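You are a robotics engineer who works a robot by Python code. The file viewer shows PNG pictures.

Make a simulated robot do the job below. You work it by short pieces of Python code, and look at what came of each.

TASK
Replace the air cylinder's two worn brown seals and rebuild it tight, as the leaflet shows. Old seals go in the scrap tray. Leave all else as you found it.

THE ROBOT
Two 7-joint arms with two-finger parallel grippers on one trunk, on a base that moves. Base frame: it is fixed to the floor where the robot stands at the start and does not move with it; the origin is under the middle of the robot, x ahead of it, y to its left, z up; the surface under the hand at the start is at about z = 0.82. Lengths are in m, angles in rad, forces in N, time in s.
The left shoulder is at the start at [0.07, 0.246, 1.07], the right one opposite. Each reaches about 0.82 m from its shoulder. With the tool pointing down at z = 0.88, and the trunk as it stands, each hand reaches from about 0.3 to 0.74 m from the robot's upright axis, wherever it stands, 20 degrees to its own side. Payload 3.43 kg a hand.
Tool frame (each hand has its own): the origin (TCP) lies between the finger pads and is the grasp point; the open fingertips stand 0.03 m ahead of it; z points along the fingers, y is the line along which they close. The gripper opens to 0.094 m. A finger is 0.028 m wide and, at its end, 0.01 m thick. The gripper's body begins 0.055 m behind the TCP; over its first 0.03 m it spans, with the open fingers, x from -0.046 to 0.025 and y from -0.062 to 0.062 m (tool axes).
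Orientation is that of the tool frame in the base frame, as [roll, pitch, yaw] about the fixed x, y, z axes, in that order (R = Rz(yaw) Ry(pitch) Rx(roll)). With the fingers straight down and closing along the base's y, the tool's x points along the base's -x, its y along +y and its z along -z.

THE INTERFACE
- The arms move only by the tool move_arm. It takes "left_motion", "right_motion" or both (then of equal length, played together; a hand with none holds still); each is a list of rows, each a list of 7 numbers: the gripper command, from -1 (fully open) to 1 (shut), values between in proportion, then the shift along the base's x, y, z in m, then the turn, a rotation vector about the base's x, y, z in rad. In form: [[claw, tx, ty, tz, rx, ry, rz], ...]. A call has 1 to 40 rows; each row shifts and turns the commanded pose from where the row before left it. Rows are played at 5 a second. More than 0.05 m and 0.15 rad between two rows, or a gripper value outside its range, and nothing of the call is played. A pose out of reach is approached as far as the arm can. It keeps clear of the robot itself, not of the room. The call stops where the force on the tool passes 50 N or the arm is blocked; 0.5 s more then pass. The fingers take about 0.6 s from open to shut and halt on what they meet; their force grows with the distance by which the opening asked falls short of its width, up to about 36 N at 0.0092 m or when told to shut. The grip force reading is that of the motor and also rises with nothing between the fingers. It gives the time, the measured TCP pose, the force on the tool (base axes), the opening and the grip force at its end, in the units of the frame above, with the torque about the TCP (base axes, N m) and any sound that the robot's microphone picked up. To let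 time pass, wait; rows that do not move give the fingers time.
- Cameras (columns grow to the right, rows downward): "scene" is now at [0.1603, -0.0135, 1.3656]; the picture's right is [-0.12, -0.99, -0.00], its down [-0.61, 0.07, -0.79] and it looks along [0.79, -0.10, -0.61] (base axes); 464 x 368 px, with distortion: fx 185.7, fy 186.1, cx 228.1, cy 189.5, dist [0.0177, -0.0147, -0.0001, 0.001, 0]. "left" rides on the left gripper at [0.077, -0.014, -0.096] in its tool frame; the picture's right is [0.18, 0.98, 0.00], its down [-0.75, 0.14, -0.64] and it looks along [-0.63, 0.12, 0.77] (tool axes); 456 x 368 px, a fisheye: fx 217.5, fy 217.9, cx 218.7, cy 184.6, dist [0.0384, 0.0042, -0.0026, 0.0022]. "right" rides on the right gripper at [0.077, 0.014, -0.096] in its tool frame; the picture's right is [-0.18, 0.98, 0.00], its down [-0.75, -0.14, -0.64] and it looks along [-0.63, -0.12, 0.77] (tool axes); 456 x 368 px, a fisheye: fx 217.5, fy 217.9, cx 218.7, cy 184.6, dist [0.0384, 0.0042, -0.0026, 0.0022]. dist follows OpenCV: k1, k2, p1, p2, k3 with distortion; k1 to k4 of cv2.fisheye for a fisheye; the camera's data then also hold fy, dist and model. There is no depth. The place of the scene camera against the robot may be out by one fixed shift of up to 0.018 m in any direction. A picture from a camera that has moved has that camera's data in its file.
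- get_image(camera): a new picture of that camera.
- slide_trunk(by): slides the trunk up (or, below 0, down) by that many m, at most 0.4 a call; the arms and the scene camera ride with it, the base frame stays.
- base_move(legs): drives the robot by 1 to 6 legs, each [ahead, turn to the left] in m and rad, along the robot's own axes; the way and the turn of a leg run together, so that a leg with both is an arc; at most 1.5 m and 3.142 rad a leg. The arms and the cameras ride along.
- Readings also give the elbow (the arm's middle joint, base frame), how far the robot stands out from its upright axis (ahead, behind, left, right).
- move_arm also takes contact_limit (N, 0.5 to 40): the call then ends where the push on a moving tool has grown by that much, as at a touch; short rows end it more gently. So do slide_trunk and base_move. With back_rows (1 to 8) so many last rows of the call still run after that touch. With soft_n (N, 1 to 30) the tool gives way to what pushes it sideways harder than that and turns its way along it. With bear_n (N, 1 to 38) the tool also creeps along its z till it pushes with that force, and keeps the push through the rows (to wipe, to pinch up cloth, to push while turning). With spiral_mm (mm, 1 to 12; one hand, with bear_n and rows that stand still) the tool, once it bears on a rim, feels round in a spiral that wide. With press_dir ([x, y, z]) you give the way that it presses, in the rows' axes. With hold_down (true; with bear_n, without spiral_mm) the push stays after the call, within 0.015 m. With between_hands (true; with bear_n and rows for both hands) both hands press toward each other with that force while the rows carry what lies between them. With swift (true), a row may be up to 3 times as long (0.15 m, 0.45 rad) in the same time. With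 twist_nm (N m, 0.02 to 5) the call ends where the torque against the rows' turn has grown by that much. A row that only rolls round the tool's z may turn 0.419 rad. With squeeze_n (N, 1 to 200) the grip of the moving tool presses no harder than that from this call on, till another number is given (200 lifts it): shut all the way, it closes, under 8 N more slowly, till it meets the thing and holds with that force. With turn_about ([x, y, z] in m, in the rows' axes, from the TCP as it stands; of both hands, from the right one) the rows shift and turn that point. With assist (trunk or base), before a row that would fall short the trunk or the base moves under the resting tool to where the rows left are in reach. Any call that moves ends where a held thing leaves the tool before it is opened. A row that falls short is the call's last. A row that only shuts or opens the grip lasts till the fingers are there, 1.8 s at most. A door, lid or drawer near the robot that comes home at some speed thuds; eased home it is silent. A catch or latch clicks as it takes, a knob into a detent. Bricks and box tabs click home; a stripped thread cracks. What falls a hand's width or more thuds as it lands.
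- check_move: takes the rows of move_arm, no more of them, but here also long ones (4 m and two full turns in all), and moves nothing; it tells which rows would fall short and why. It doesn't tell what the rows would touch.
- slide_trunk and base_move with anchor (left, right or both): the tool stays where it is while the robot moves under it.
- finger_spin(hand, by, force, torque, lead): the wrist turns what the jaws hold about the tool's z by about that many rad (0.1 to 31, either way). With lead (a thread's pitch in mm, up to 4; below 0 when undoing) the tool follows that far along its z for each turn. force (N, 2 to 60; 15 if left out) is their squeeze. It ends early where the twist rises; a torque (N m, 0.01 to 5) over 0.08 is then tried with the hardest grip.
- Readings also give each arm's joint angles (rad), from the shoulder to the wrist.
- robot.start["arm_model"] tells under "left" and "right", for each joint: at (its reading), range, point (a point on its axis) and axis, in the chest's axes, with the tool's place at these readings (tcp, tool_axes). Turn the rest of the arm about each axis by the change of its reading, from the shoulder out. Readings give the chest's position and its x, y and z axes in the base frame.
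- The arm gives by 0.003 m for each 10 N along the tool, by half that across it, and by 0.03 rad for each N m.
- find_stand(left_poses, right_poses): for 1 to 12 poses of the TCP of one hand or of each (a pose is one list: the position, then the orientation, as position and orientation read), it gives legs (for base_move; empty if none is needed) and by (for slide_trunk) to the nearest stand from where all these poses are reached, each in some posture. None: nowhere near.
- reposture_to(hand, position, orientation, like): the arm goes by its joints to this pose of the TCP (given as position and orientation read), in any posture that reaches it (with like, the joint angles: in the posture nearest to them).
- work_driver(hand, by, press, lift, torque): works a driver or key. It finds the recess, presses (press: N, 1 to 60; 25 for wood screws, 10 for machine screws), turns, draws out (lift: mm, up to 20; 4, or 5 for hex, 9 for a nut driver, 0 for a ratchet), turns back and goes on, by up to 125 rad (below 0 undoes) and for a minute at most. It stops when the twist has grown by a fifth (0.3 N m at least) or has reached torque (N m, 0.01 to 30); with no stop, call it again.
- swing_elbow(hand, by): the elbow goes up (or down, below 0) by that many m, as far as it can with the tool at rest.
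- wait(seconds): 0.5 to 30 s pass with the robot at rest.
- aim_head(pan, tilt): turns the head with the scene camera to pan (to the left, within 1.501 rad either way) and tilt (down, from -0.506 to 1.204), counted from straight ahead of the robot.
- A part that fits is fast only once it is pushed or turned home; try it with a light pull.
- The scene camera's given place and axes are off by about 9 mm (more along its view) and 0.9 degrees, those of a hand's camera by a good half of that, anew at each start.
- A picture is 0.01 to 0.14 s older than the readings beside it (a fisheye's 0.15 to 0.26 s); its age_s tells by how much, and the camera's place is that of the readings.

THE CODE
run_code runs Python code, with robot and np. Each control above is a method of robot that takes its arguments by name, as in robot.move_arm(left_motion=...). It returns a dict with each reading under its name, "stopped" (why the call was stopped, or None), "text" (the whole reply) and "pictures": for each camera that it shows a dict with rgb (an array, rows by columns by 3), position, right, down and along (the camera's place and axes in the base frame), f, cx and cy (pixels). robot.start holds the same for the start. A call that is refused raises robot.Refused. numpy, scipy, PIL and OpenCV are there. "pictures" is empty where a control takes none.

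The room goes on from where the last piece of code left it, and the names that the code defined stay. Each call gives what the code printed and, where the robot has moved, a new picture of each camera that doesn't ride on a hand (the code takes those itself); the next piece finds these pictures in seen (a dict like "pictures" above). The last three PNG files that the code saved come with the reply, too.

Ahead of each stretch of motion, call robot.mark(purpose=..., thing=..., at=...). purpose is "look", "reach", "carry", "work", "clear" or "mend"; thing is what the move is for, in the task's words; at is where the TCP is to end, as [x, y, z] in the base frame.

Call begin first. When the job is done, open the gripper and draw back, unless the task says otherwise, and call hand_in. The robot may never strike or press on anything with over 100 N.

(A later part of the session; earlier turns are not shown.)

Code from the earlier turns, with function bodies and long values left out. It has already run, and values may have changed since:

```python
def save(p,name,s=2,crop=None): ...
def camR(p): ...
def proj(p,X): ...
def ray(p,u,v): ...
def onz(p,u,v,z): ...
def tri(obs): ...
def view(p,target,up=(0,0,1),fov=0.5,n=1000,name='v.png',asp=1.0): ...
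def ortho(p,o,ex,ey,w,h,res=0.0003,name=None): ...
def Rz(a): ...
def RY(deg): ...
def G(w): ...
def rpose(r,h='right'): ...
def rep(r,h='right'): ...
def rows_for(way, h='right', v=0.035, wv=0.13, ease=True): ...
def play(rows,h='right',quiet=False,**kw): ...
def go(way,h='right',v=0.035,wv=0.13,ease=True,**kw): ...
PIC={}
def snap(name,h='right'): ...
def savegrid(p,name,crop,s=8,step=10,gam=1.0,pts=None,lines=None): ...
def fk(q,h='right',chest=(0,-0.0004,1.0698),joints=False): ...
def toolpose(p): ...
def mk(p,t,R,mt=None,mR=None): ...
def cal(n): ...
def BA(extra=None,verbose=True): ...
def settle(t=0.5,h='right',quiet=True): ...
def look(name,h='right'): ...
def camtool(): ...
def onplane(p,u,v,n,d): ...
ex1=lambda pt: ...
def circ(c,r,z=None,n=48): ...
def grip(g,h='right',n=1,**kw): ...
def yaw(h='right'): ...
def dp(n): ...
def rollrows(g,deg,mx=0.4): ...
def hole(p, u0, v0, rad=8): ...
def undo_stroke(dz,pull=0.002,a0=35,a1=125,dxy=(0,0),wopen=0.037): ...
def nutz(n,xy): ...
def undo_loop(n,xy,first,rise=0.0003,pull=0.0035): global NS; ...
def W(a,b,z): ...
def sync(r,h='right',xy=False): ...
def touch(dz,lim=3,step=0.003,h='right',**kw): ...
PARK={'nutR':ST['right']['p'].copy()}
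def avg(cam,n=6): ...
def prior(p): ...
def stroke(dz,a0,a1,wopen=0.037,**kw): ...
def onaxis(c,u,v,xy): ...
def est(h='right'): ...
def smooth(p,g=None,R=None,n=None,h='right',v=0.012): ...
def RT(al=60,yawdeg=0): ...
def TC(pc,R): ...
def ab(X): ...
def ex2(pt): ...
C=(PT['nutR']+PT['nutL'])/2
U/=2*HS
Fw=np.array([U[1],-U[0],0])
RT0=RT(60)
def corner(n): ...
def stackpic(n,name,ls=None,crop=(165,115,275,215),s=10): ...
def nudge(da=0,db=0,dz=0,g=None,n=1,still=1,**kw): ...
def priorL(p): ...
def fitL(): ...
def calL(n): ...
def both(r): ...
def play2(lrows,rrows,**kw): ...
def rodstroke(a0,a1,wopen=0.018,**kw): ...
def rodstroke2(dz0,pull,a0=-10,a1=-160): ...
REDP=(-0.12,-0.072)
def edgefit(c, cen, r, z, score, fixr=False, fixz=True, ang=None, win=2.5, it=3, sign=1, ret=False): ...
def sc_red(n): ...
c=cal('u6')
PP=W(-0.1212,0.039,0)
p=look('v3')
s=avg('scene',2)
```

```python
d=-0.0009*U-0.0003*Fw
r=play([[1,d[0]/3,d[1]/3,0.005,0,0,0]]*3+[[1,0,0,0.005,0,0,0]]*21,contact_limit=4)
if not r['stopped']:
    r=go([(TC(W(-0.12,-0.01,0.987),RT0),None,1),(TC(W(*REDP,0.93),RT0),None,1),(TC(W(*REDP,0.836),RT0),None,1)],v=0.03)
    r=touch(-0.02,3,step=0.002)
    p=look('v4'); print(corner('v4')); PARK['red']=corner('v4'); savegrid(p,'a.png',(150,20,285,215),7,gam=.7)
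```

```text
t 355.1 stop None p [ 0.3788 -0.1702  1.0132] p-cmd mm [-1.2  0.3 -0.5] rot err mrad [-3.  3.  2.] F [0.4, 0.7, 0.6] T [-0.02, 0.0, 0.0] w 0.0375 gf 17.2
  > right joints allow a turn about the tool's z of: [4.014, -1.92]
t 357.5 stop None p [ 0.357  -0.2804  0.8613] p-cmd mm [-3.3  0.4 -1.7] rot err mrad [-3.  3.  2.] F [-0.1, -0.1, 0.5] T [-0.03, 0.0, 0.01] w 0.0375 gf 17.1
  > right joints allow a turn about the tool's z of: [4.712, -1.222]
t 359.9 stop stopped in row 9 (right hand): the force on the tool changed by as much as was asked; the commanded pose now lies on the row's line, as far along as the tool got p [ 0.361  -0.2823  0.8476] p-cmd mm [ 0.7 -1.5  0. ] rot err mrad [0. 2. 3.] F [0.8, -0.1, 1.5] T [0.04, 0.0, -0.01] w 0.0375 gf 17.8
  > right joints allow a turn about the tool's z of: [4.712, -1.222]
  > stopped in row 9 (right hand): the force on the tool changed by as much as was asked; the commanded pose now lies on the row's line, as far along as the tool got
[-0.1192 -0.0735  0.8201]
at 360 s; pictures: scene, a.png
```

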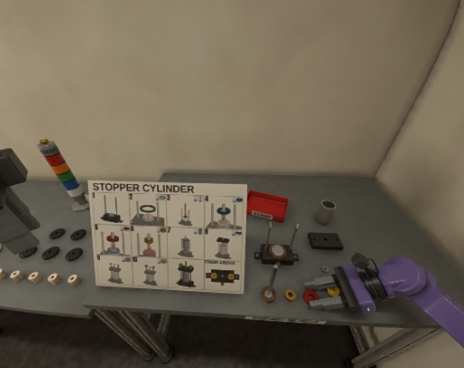

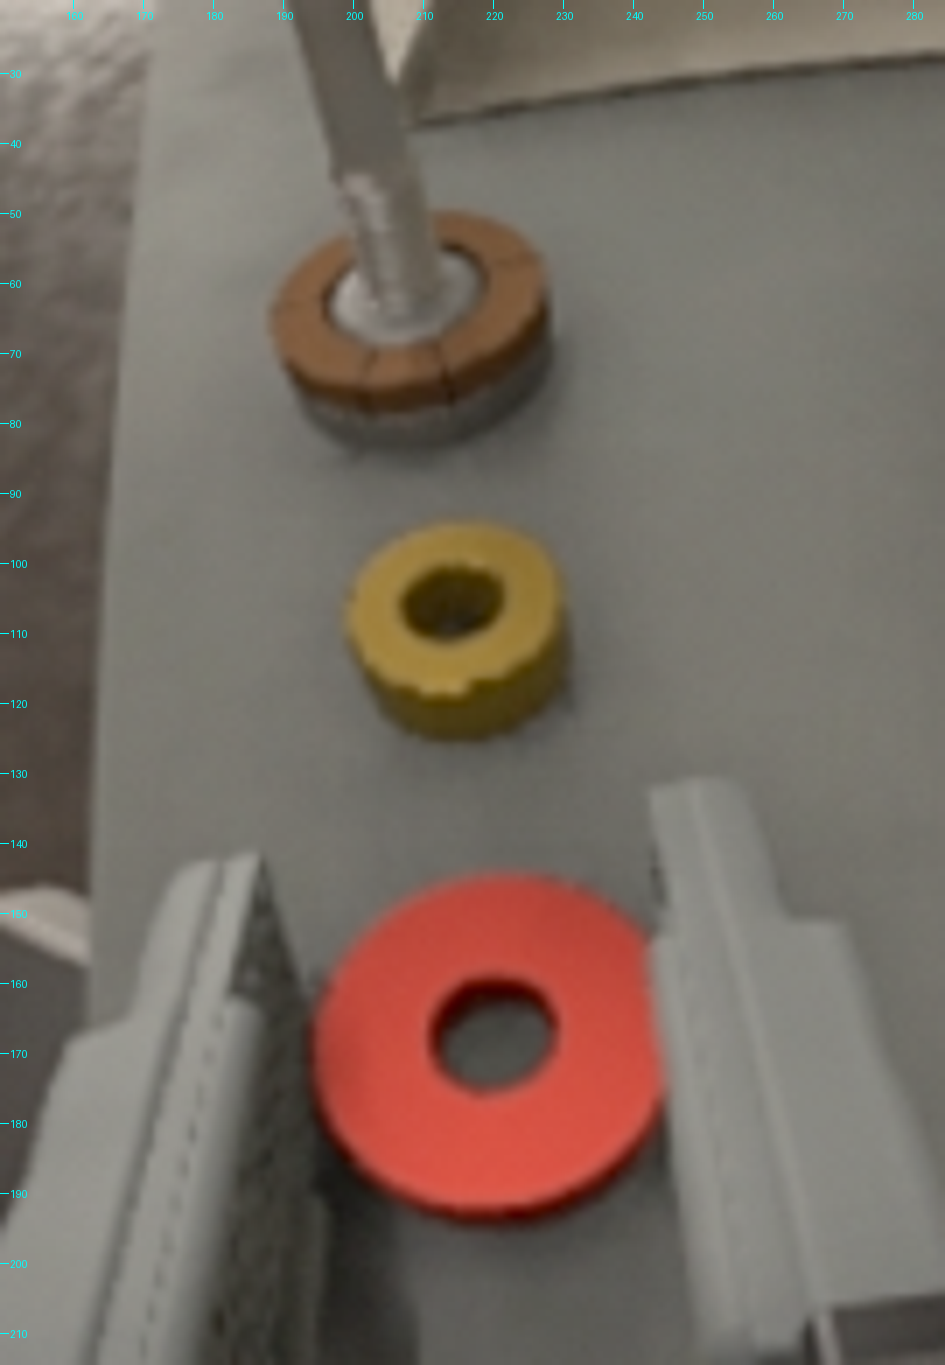

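```python
def sc_br(n): a=PIC[n]['rgb'].astype(float); return a[...,0]-a[...,2]
x=edgefit(cal('v4'),PP,0.0195,0.8363,sc_br('v4'),ang=list(range(30,100,5))+list(range(260,325,5)))
robot.mark(purpose='clear',thing='red ring',at=list(TC(W(-0.12,-0.06,0.84),RT0)))
r=grip(G(0.05),quiet=True)
robot.mark(purpose='reach',thing='worn piston seal',at=list(TC(W(-0.1212,0.040,0.830),RT0)))
r=go([(TC(W(-0.1205,-0.06,0.84),RT0),None,None),(TC(W(-0.121,0.0,0.845),RT0),None,None),(TC(W(-0.1212,0.030,0.836),RT0),None,None)],v=0.02,quiet=True)
r=play(smooth(TC(W(-0.1212,0.0405,0.8305),RT0),n=5),contact_limit=3)
p=look('v5'); dp('v5'); stackpic('v5','a.png',[circ(PP,0.0195,0.8363)])
x=edgefit(cal('v5'),PP,0.0195,0.8363,sc_br('v5'),ang=list(range(20,90,5))+list(range(240,325,5)))
```

```text
fit [-0.1197  0.0336  0.8363] r 0.019 n 27 rms 0.1
t 364.4 stop None p [ 0.3795 -0.1709  0.8591] p-cmd mm [-0.7 -0.9  1.6] rot err mrad [-2.  2.  1.] F [0.3, 0.4, 0.0] T [-0.01, -0.03, -0.01] w 0.0494 gf 0.1
  > right joints allow a turn about the tool's z of: [4.363, -1.571]
v5 cam [0.1 0.4 0.7] [0.5 1.8 3.8] read [-0.6 -1.   1.6] fk [-1.1  0.1 -0.1]
v5 corner [-0.1217  0.0404  0.8313] cmd [-0.1212  0.0405  0.8305]
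fit [-0.1203  0.0372  0.8363] r 0.0191 n 31 rms 0.17
at 365 s; pictures: scene, a.png
```

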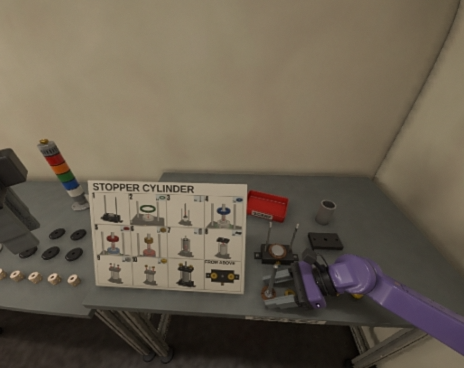

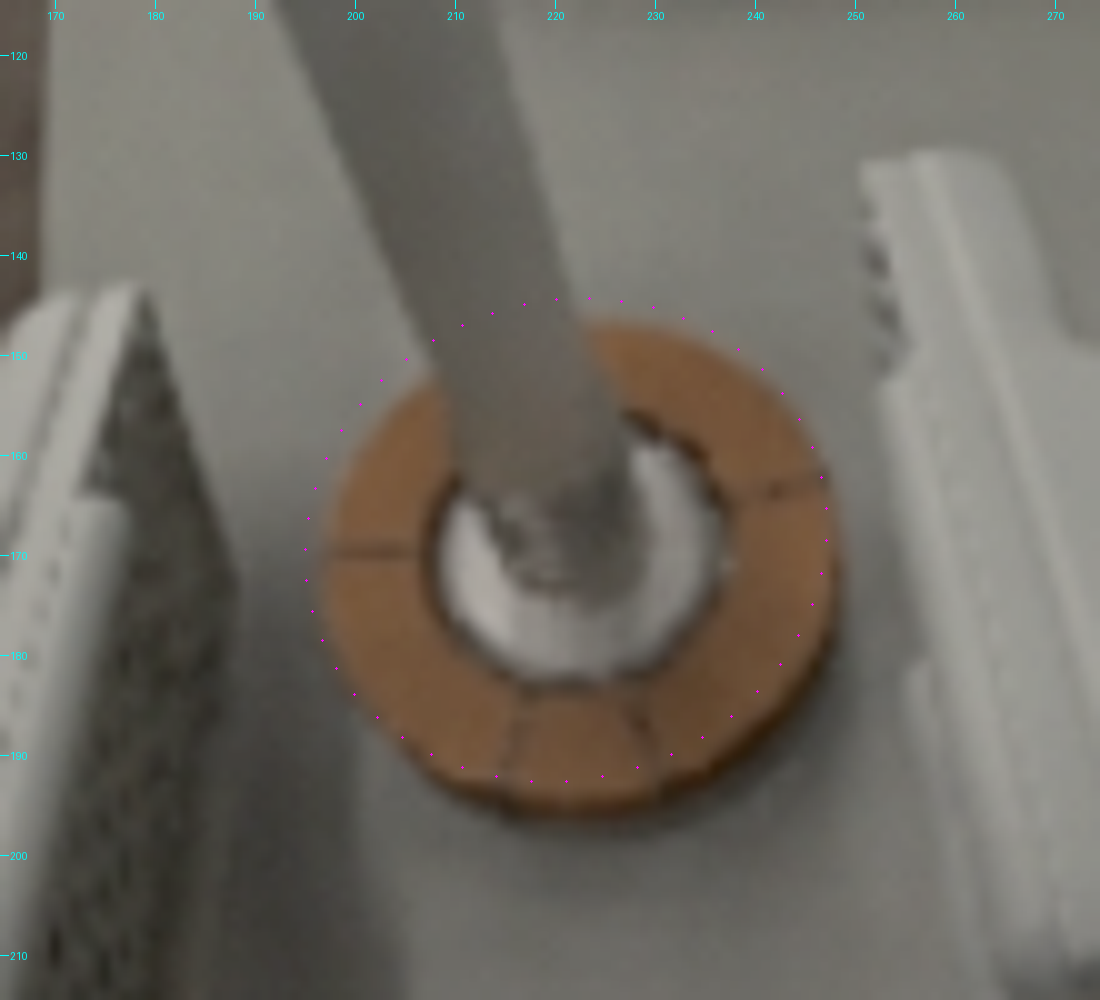

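```python
r=nudge(da=0.0008,db=-0.0008,dz=-0.001,quiet=True)
r=grip(1,n=2,squeeze_n=16)
p=look('v6'); print(corner('v6')); savegrid(p,'a.png',(165,115,275,215),9,gam=.7)
robot.mark(purpose='carry',thing='worn piston seal',at=list(TC(W(0.19,0.0,0.835),RT0)))
r=touch(0.03,4,step=0.003)
p=look('v7'); print(corner('v7')); savegrid(p,'b.png',(165,115,275,225),9,gam=.7)
s=avg('scene',2); savegrid(s,'c.png',(245,255,315,315),14,gam=.7)
```

```text
t 366.5 stop None p [ 0.3806 -0.1706  0.8579] p-cmd mm [-0.2  0.4  1.4] rot err mrad [0. 2. 1.] F [0.8, 0.4, 0.2] T [-0.02, 0.02, -0.01] w 0.0384 gf 12.9
  > right joints allow a turn about the tool's z of: [4.363, -1.571]
[-0.1206  0.04    0.8308]
t 369.4 stop None p [ 0.3809 -0.1695  0.8874] p-cmd mm [0.1 1.5 0.9] rot err mrad [-2.  3.  4.] F [0.0, -0.5, -0.7] T [-0.01, -0.02, 0.01] w 0.0384 gf 13.1
  > right joints allow a turn about the tool's z of: [4.363, -1.745]
[-0.1212  0.0406  0.8599]
0.8023527298850575
at 370 s; pictures: scene, a.png, b.png, c.png
```

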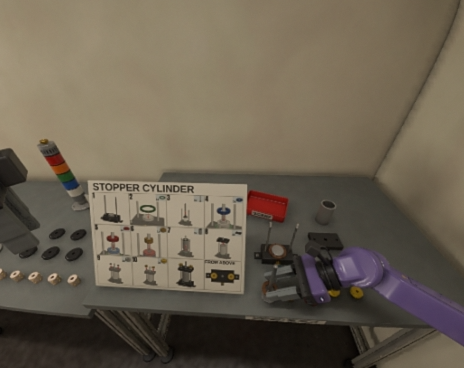

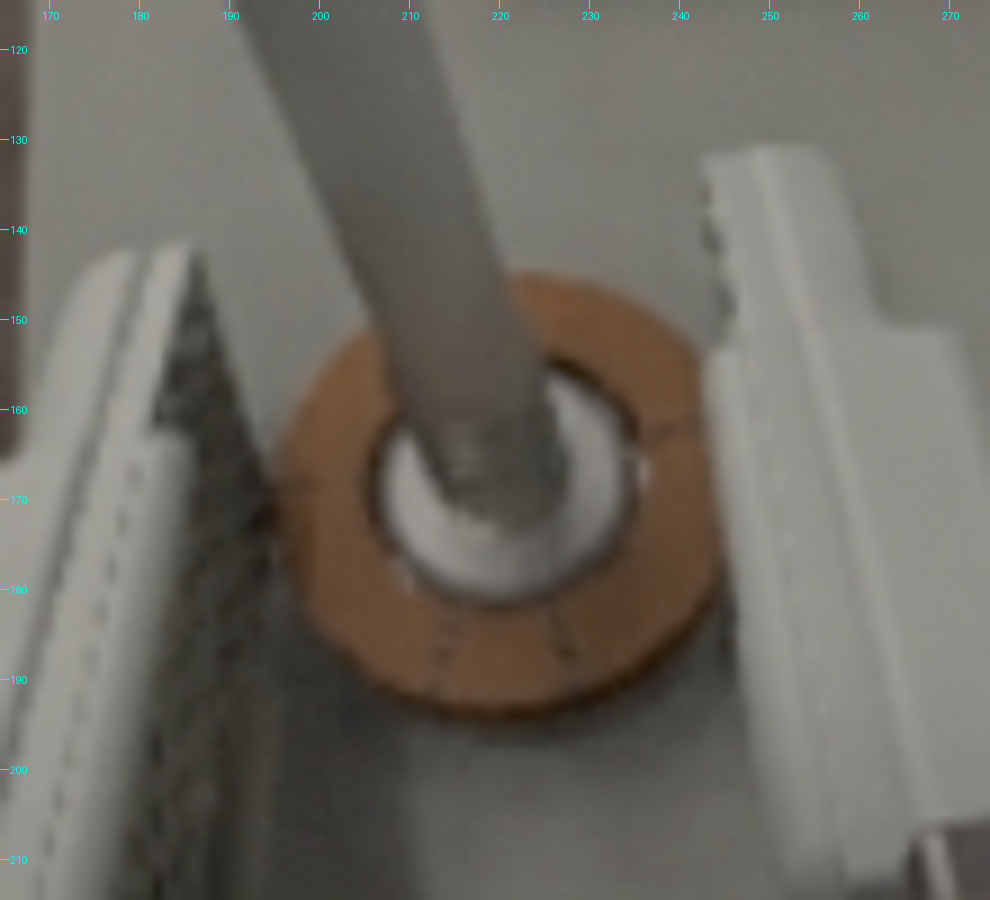

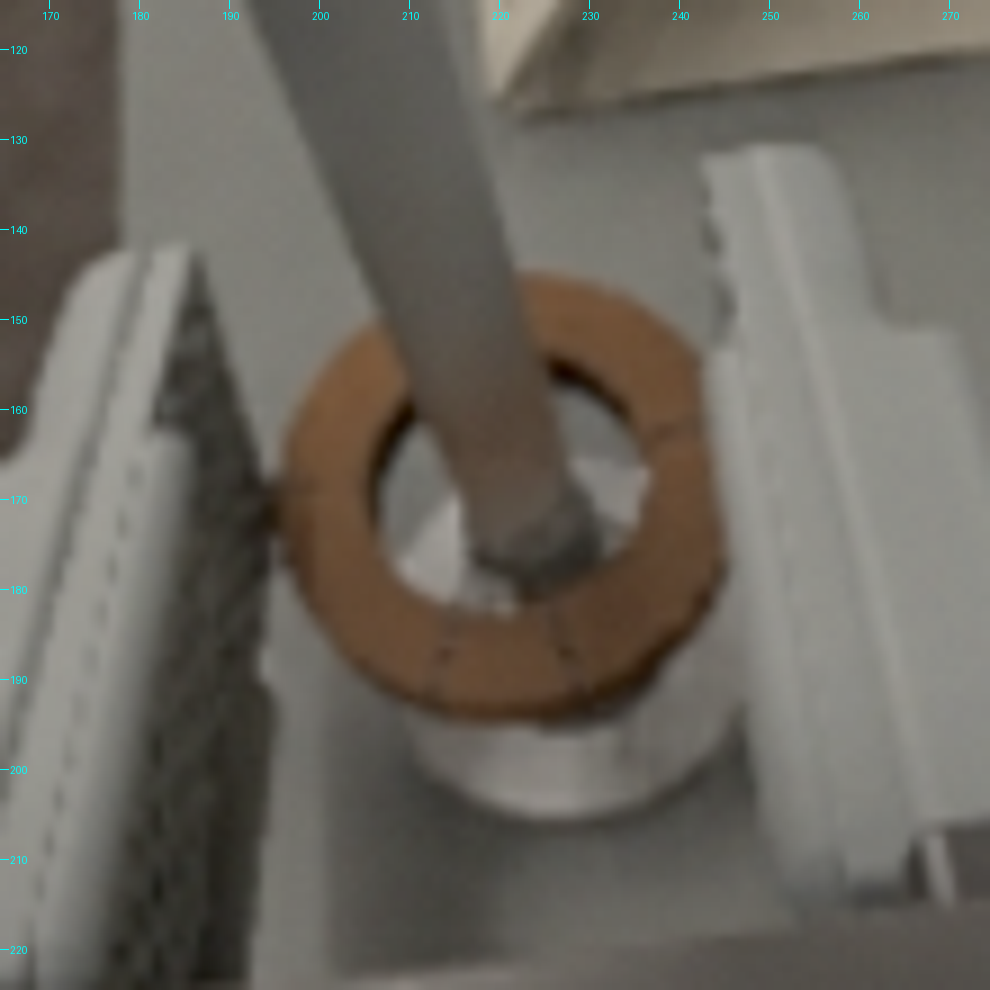

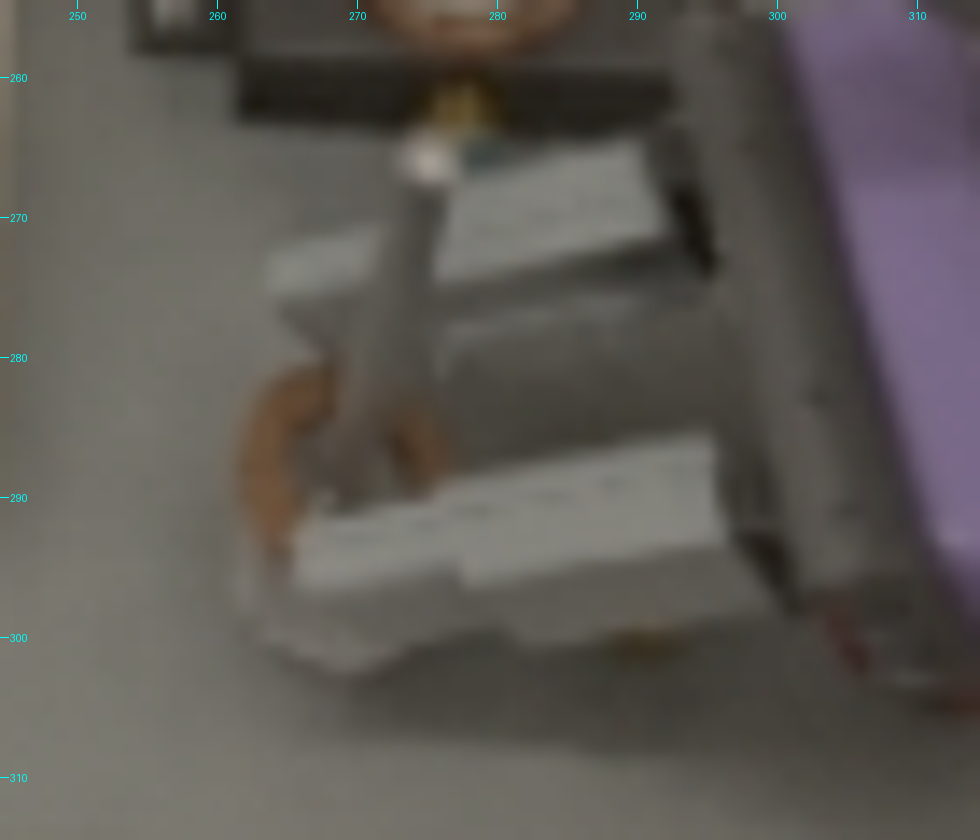

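```python
c1=cal('t1'); c2=cal('r7'); k=2.5
f25=lambda u,v:((u+.5)/2.5-.5,(v+.5)/2.5-.5); f2=lambda u,v:((u+.5)/2-.5,(v+.5)/2-.5)
for a_,b_ in [((1043,335),(98,233)),((980,139),(147,390)),((828,107),(247,402)),((850,298),(226,229))]:
    X,e=tri([(c1,*f25(*a_)),(c2,*f2(*b_))]); print(ab(X),e)
RT45=RT(45)
way=[(TC(W(-0.1212,0.0395,0.99),RT0),None,1),(TC(W(-0.07,0.035,1.01),RT0),None,1),(TC(W(0.08,0.03,1.01),RT0),None,1),(TC(W(0.178,0.04,0.93),RT45),RT45,1),(TC(W(0.178,0.045,0.845),RT45),RT45,1)]
print(robot.check_move(right_motion=rows_for(way))['text'])
```

```text
[ 0.2519 -0.0797  0.8557] [array([-0.9,  0.2]), array([-0.8,  0.2])]
[0.2969 0.0707 0.8586] [array([-0.1,  0. ]), array([-0.,  0.])]
[0.194  0.1023 0.8579] [array([ 1. , -0.5]), array([ 0.9, -0.5])]
[ 0.1438 -0.0476  0.8526] [array([-0.5,  0.2]), array([-0.4,  0.2])]
every row is in reach
at 370 s; pictures: scene
```

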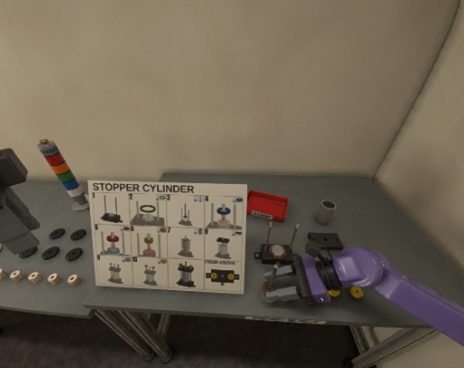

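```python
RTT=RT(45,-17)
way=[(TC(W(-0.1212,0.0395,0.985),RT0),None,1)]
r=go(way,v=0.018,quiet=True); print(r['stopped'],r['right_wrist_force'])
way=[(TC(W(-0.10,0.038,1.005),RT0),None,1),(TC(W(0.08,0.03,1.01),RT0),None,1),(TC(W(0.215,0.035,0.94),RTT),RTT,1),(TC(W(0.229,0.04,0.845),RTT),RTT,1)]
print(robot.check_move(right_motion=rows_for(way))['text'])
r=go(way)
p=look('w1'); print(corner('w1')); save(p,'a.png',2.5); print(r['right_elbow'])
```

```text
None [-0.3, -0.1, 0.3]
every row is in reach
t 375.7 stop None p [ 0.7218 -0.2286  0.8778] p-cmd mm [-0.5 -1.1  1.7] rot err mrad [2. 0. 2.] F [-0.5, -0.7, -0.2] T [0.01, 0.0, 0.02] w 0.0384 gf 13.8
  > right joints allow a turn about the tool's z of: [4.712, -1.396]
[0.2283 0.0391 0.8458]
[0.3307, -0.3718, 1.0864]
at 376 s; pictures: scene, a.png
```

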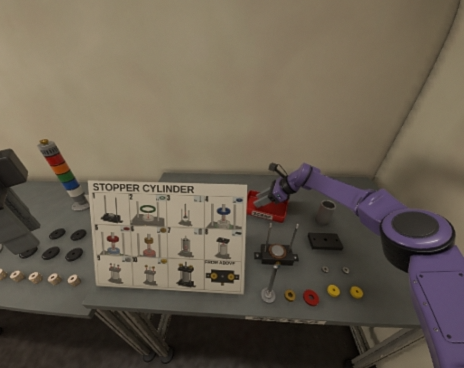

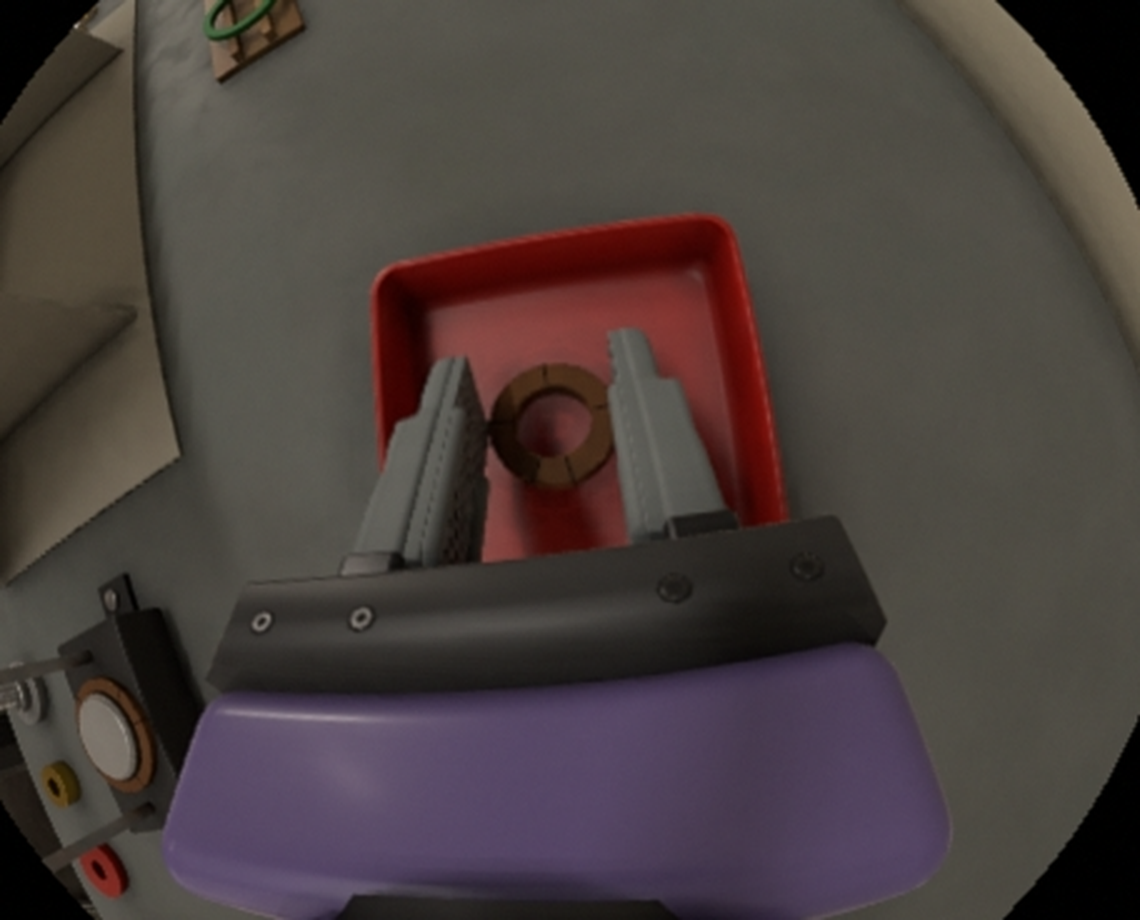

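```python
r=touch(-0.018,2,step=0.003)
robot.mark(purpose='clear',thing='worn piston seal',at=list(TC(W(0.22,0.03,0.9),RTT)))
r=grip(G(0.05),quiet=True)
robot.mark(purpose='reach',thing='worn O-ring',at=list(TC(W(0,0.001,0.850),RT0)))
way=[(TC(W(0.225,0.035,0.89),RTT),None,None),(TC(W(0.12,0.01,0.995),RT0),RT0,G(0.06)),(TC(W(0.02,-0.005,1.005),RT0),None,None),(TC(W(0,-0.008,0.97),RT0),None,None),(TC(W(0,-0.008,0.875),RT0),None,None)]
r=go(way,v=0.03)
p=look('o1'); dp('o1'); stackpic('o1','a.png',[circ(C,0.0255,0.852),circ(C,0.019,0.8587)],crop=(150,110,295,225),s=8); save(p,'b.png',2)
```

```text
t 377.9 stop None p [ 0.7213 -0.2272  0.8599] p-cmd mm [-1.   0.3  1.8] rot err mrad [ 2. -0.  3.] F [-1.3, -0.5, 0.7] T [0.01, 0.02, -0.03] w 0.0386 gf 13.2
  > right joints allow a turn about the tool's z of: [4.712, -1.396]
t 382.4 stop None p [ 0.4906 -0.2378  0.9029] p-cmd mm [0.4 2.6 0.9] rot err mrad [-1.  1. -0.] F [0.3, -0.2, -0.8] T [0.04, 0.0, -0.02] w 0.0595 gf 0.0
  > right joints allow a turn about the tool's z of: [4.887, -1.222]
o1 cam [-1.1  2.3  1.3] [-2.1  0.3  1.3] read [0.3 2.5 1.1] fk [-0.5  2.6 -1.9]
o1 corner [-7.000e-04 -5.500e-03  8.752e-01] cmd [-0.    -0.008  0.875]
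at 383 s; pictures: scene, a.png, b.png
```

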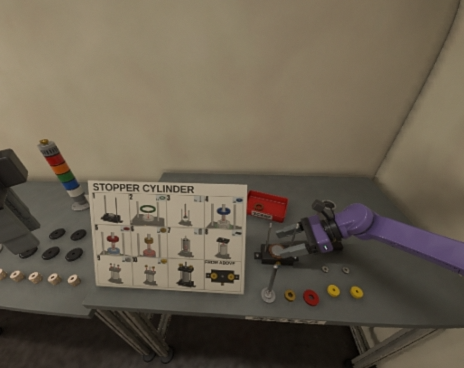

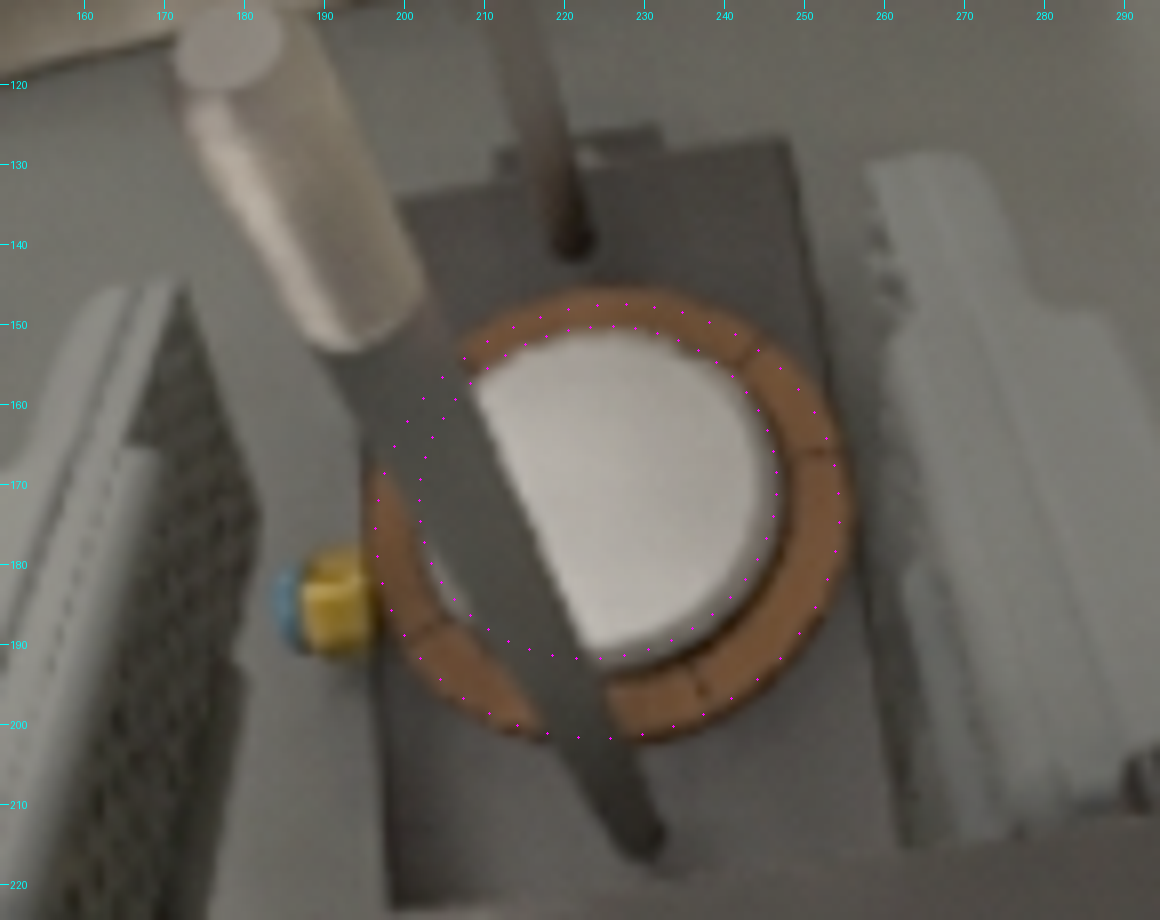

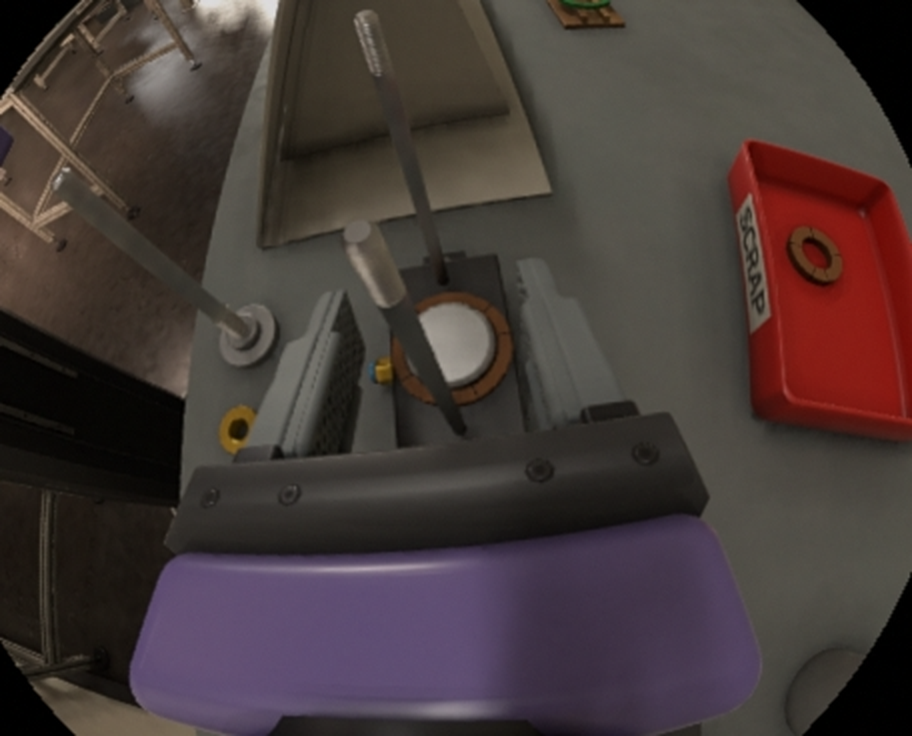

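```python
x=edgefit(cal('o1'),C,0.027,0.8543,sc_br('o1'),ang=list(range(-40,110,5))+list(range(200,260,5)))
x=edgefit(cal('o1'),C,0.019,0.8587,PIC['o1']['rgb'][...,2].astype(float),ang=list(range(-40,160,5)))
r=play(smooth(TC(W(0,0.001,0.8512),RT0),G(0.063),n=7),contact_limit=3)
p=look('o2'); dp('o2'); stackpic('o2','a.png',[circ(C,0.027,0.8543)],crop=(150,110,295,225),s=8)
x=edgefit(cal('o2'),C,0.027,0.8543,sc_br('o2'),ang=list(range(-30,110,5))+list(range(200,260,5)))
```

```text
fit [ 2.000e-04 -4.000e-04  8.543e-01] r 0.0264 n 38 rms 0.28
fit [1.000e-04 7.000e-04 8.587e-01] r 0.0177 n 39 rms 0.83
t 384.7 stop None p [ 0.4909 -0.2307  0.8799] p-cmd mm [-1.   0.8  1.7] rot err mrad [-1.  2.  1.] F [-0.3, -0.6, -0.3] T [0.03, 0.02, -0.02] w 0.0627 gf 0.1
  > right joints allow a turn about the tool's z of: [5.061, -1.222]
o2 cam [-0.6  1.8 -0.8] [-0.6  2.3  2. ] read [-1.   0.7  1.5] fk [-0.9  1.2 -2.7]
o2 corner [-0.0009  0.0022  0.8506] cmd [-0.      0.001   0.8512]
fit [ 0.000e+00 -4.000e-04  8.543e-01] r 0.0263 n 37 rms 0.23
at 385 s; pictures: scene, a.png
```

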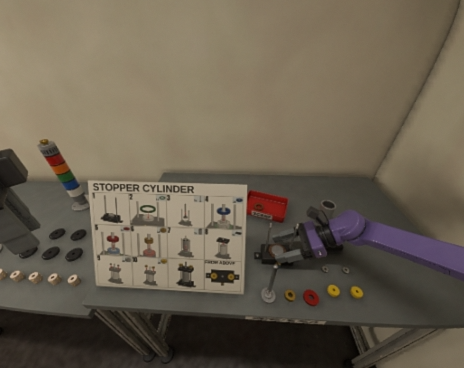

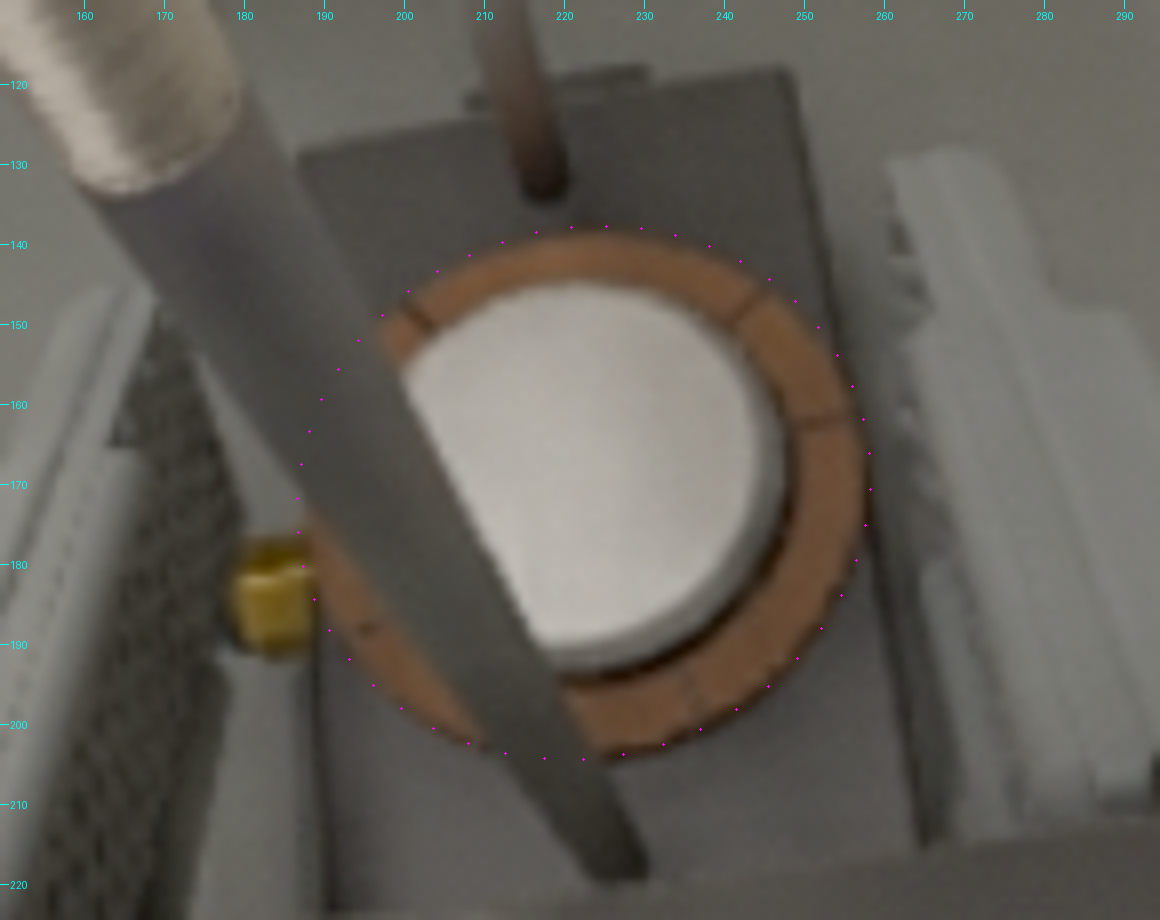

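```python
r=nudge(da=0.0007,db=-0.0008,dz=0.0002,quiet=True)
r=grip(1,n=2,squeeze_n=14)
p=look('o3'); dp('o3'); print(corner('o3')); savegrid(p,'a.png',(150,110,295,225),8,gam=.7)
if r['right_gripper_width']<0.0535:
    robot.mark(purpose='carry',thing='worn O-ring',at=list(TC(W(0.213,-0.015,0.832),RTT)))
    r=touch(0.024,4,step=0.003)
    p=look('o4'); print(corner('o4')); savegrid(p,'b.png',(150,110,295,225),8,gam=.7)
```

```text
t 387.3 stop None p [ 0.4933 -0.2318  0.8777] p-cmd mm [ 0.9  0.7 -0.7] rot err mrad [ 0.  2. -0.] F [0.7, -0.6, 0.6] T [0.0, 0.01, 0.03] w 0.052 gf 13.0
  > right joints allow a turn about the tool's z of: [5.061, -1.222]
o3 cam [-1.4 -0.2 -0.2] [-0.7  2.   1.6] read [ 0.9  0.7 -0.7] fk [-0.6  1.  -2.1]
[3.000e-04 8.000e-04 8.505e-01]
t 390.0 stop None p [ 0.4915 -0.2317  0.9027] p-cmd mm [-0.9  0.8  0.3] rot err mrad [-2.  2.  2.] F [0.6, -0.4, 0.2] T [0.0, 0.03, 0.03] w 0.052 gf 12.6
  > right joints allow a turn about the tool's z of: [4.887, -1.222]
[-1.00e-04  9.00e-04  8.74e-01]
at 390 s; pictures: scene, a.png, b.png
```

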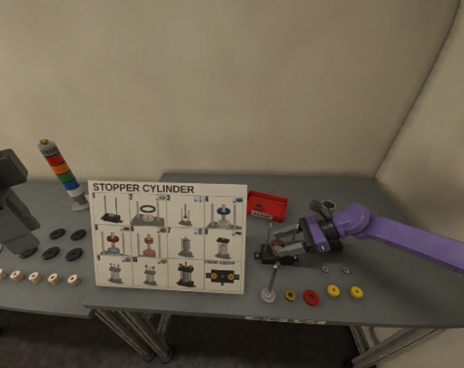

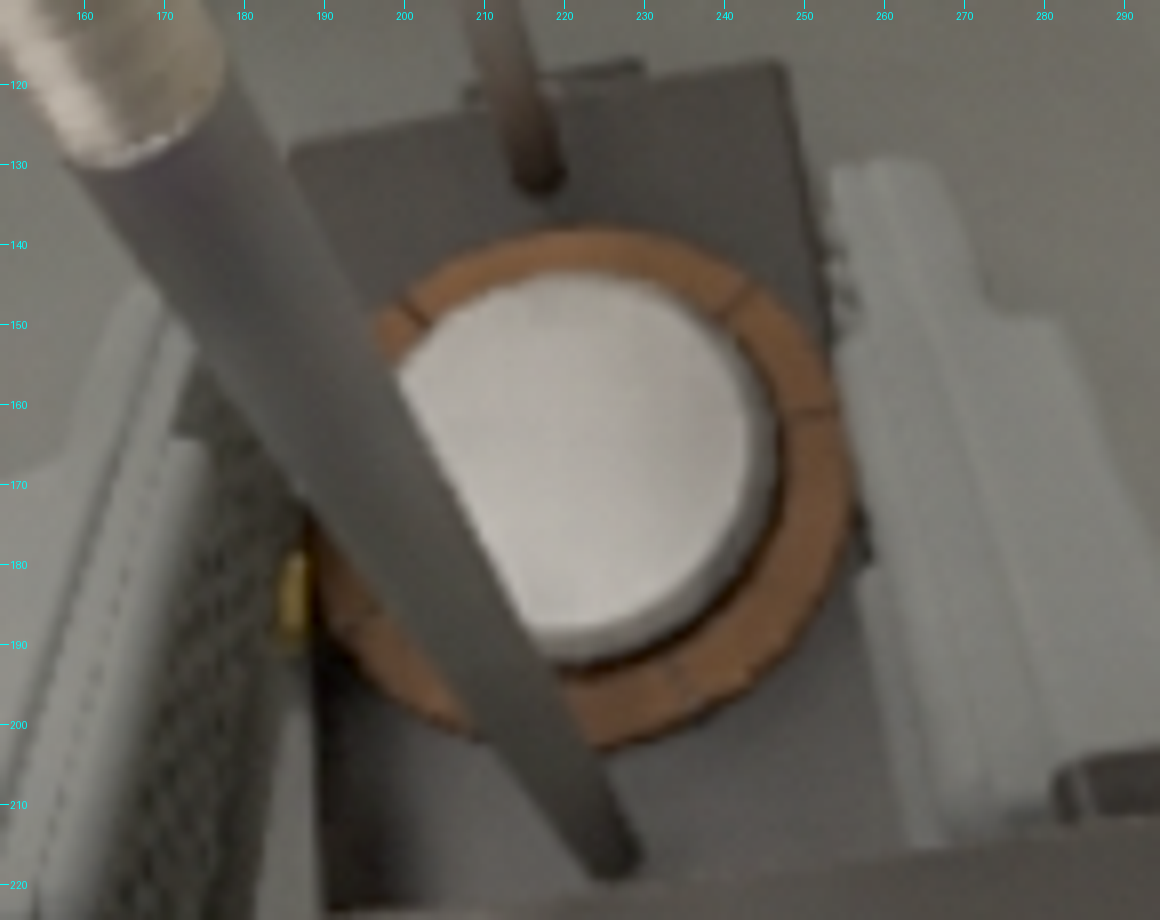

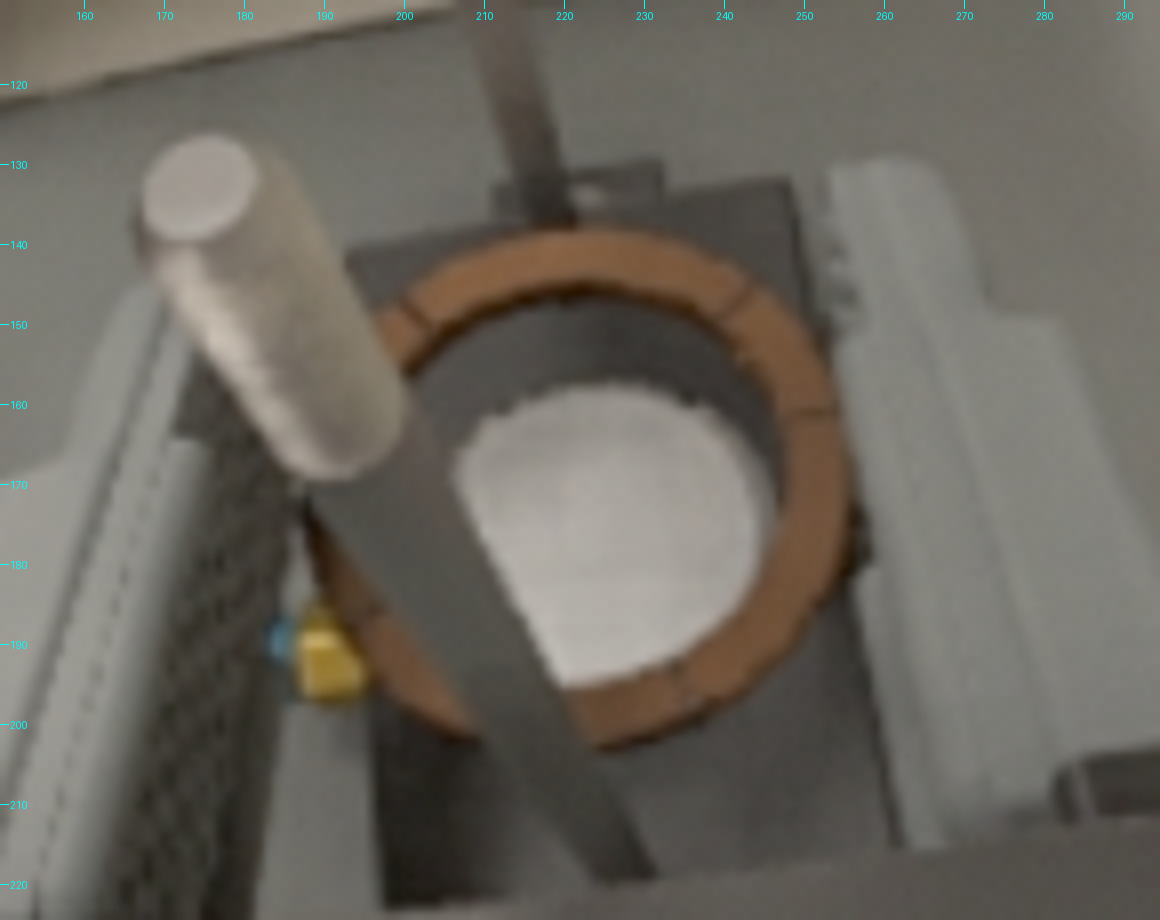

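```python
r=go([(TC(W(0.0005,0.0005,0.995),RT0),None,1)],v=0.018,quiet=True); print(r['stopped'],r['right_wrist_force'])
r=go([(TC(W(0.02,0.0,1.008),RT0),None,1),(TC(W(0.12,0.0,1.005),RT0),None,1)])
p=look('b1'); save(p,'a.png',2.5)
uv=proj(cal('b1'),[W(0.168,0.39,0.835)])[0].astype(int); print(uv)
savegrid(p,'b.png',(uv[0]-45,max(uv[1]-35,0),uv[0]+45,uv[1]+45),12,gam=.8)
way=[(TC(W(0.195,-0.015,0.94),RTT),RTT,1),(TC(W(0.213,-0.016,0.846),RTT),RTT,1)]
print(robot.check_move(right_motion=rows_for(way))['text'])
r=go(way)
r=touch(-0.016,2,step=0.003)
p=look('w2'); save(p,'c.png',2)
```

```text
None [-0.3, 0.7, 0.2]
t 394.3 stop None p [ 0.6094 -0.2542  1.0344] p-cmd mm [-0.2  0.8  2.4] rot err mrad [1. 2. 1.] F [0.5, -0.3, -0.1] T [0.01, 0.03, 0.02] w 0.052 gf 12.7
  > right joints allow a turn about the tool's z of: [4.887, -1.222]
[235  47]
every row is in reach
t 396.7 stop None p [ 0.6934 -0.2781  0.8771] p-cmd mm [-2.7  1.4 -0. ] rot err mrad [2. 1. 0.] F [-0.6, -0.2, 0.3] T [0.01, 0.01, 0.0] w 0.052 gf 12.8
  > right joints allow a turn about the tool's z of: [4.712, -1.396]
t 398.5 stop None p [ 0.6953 -0.2789  0.8623] p-cmd mm [-0.8  0.6  1.2] rot err mrad [ 2. -0. -3.] F [0.0, -0.4, 0.5] T [0.0, -0.01, -0.02] w 0.052 gf 13.1
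  > right joints allow a turn about the tool's z of: [4.712, -1.396]
at 399 s; pictures: scene, a.png, b.png, c.png
```

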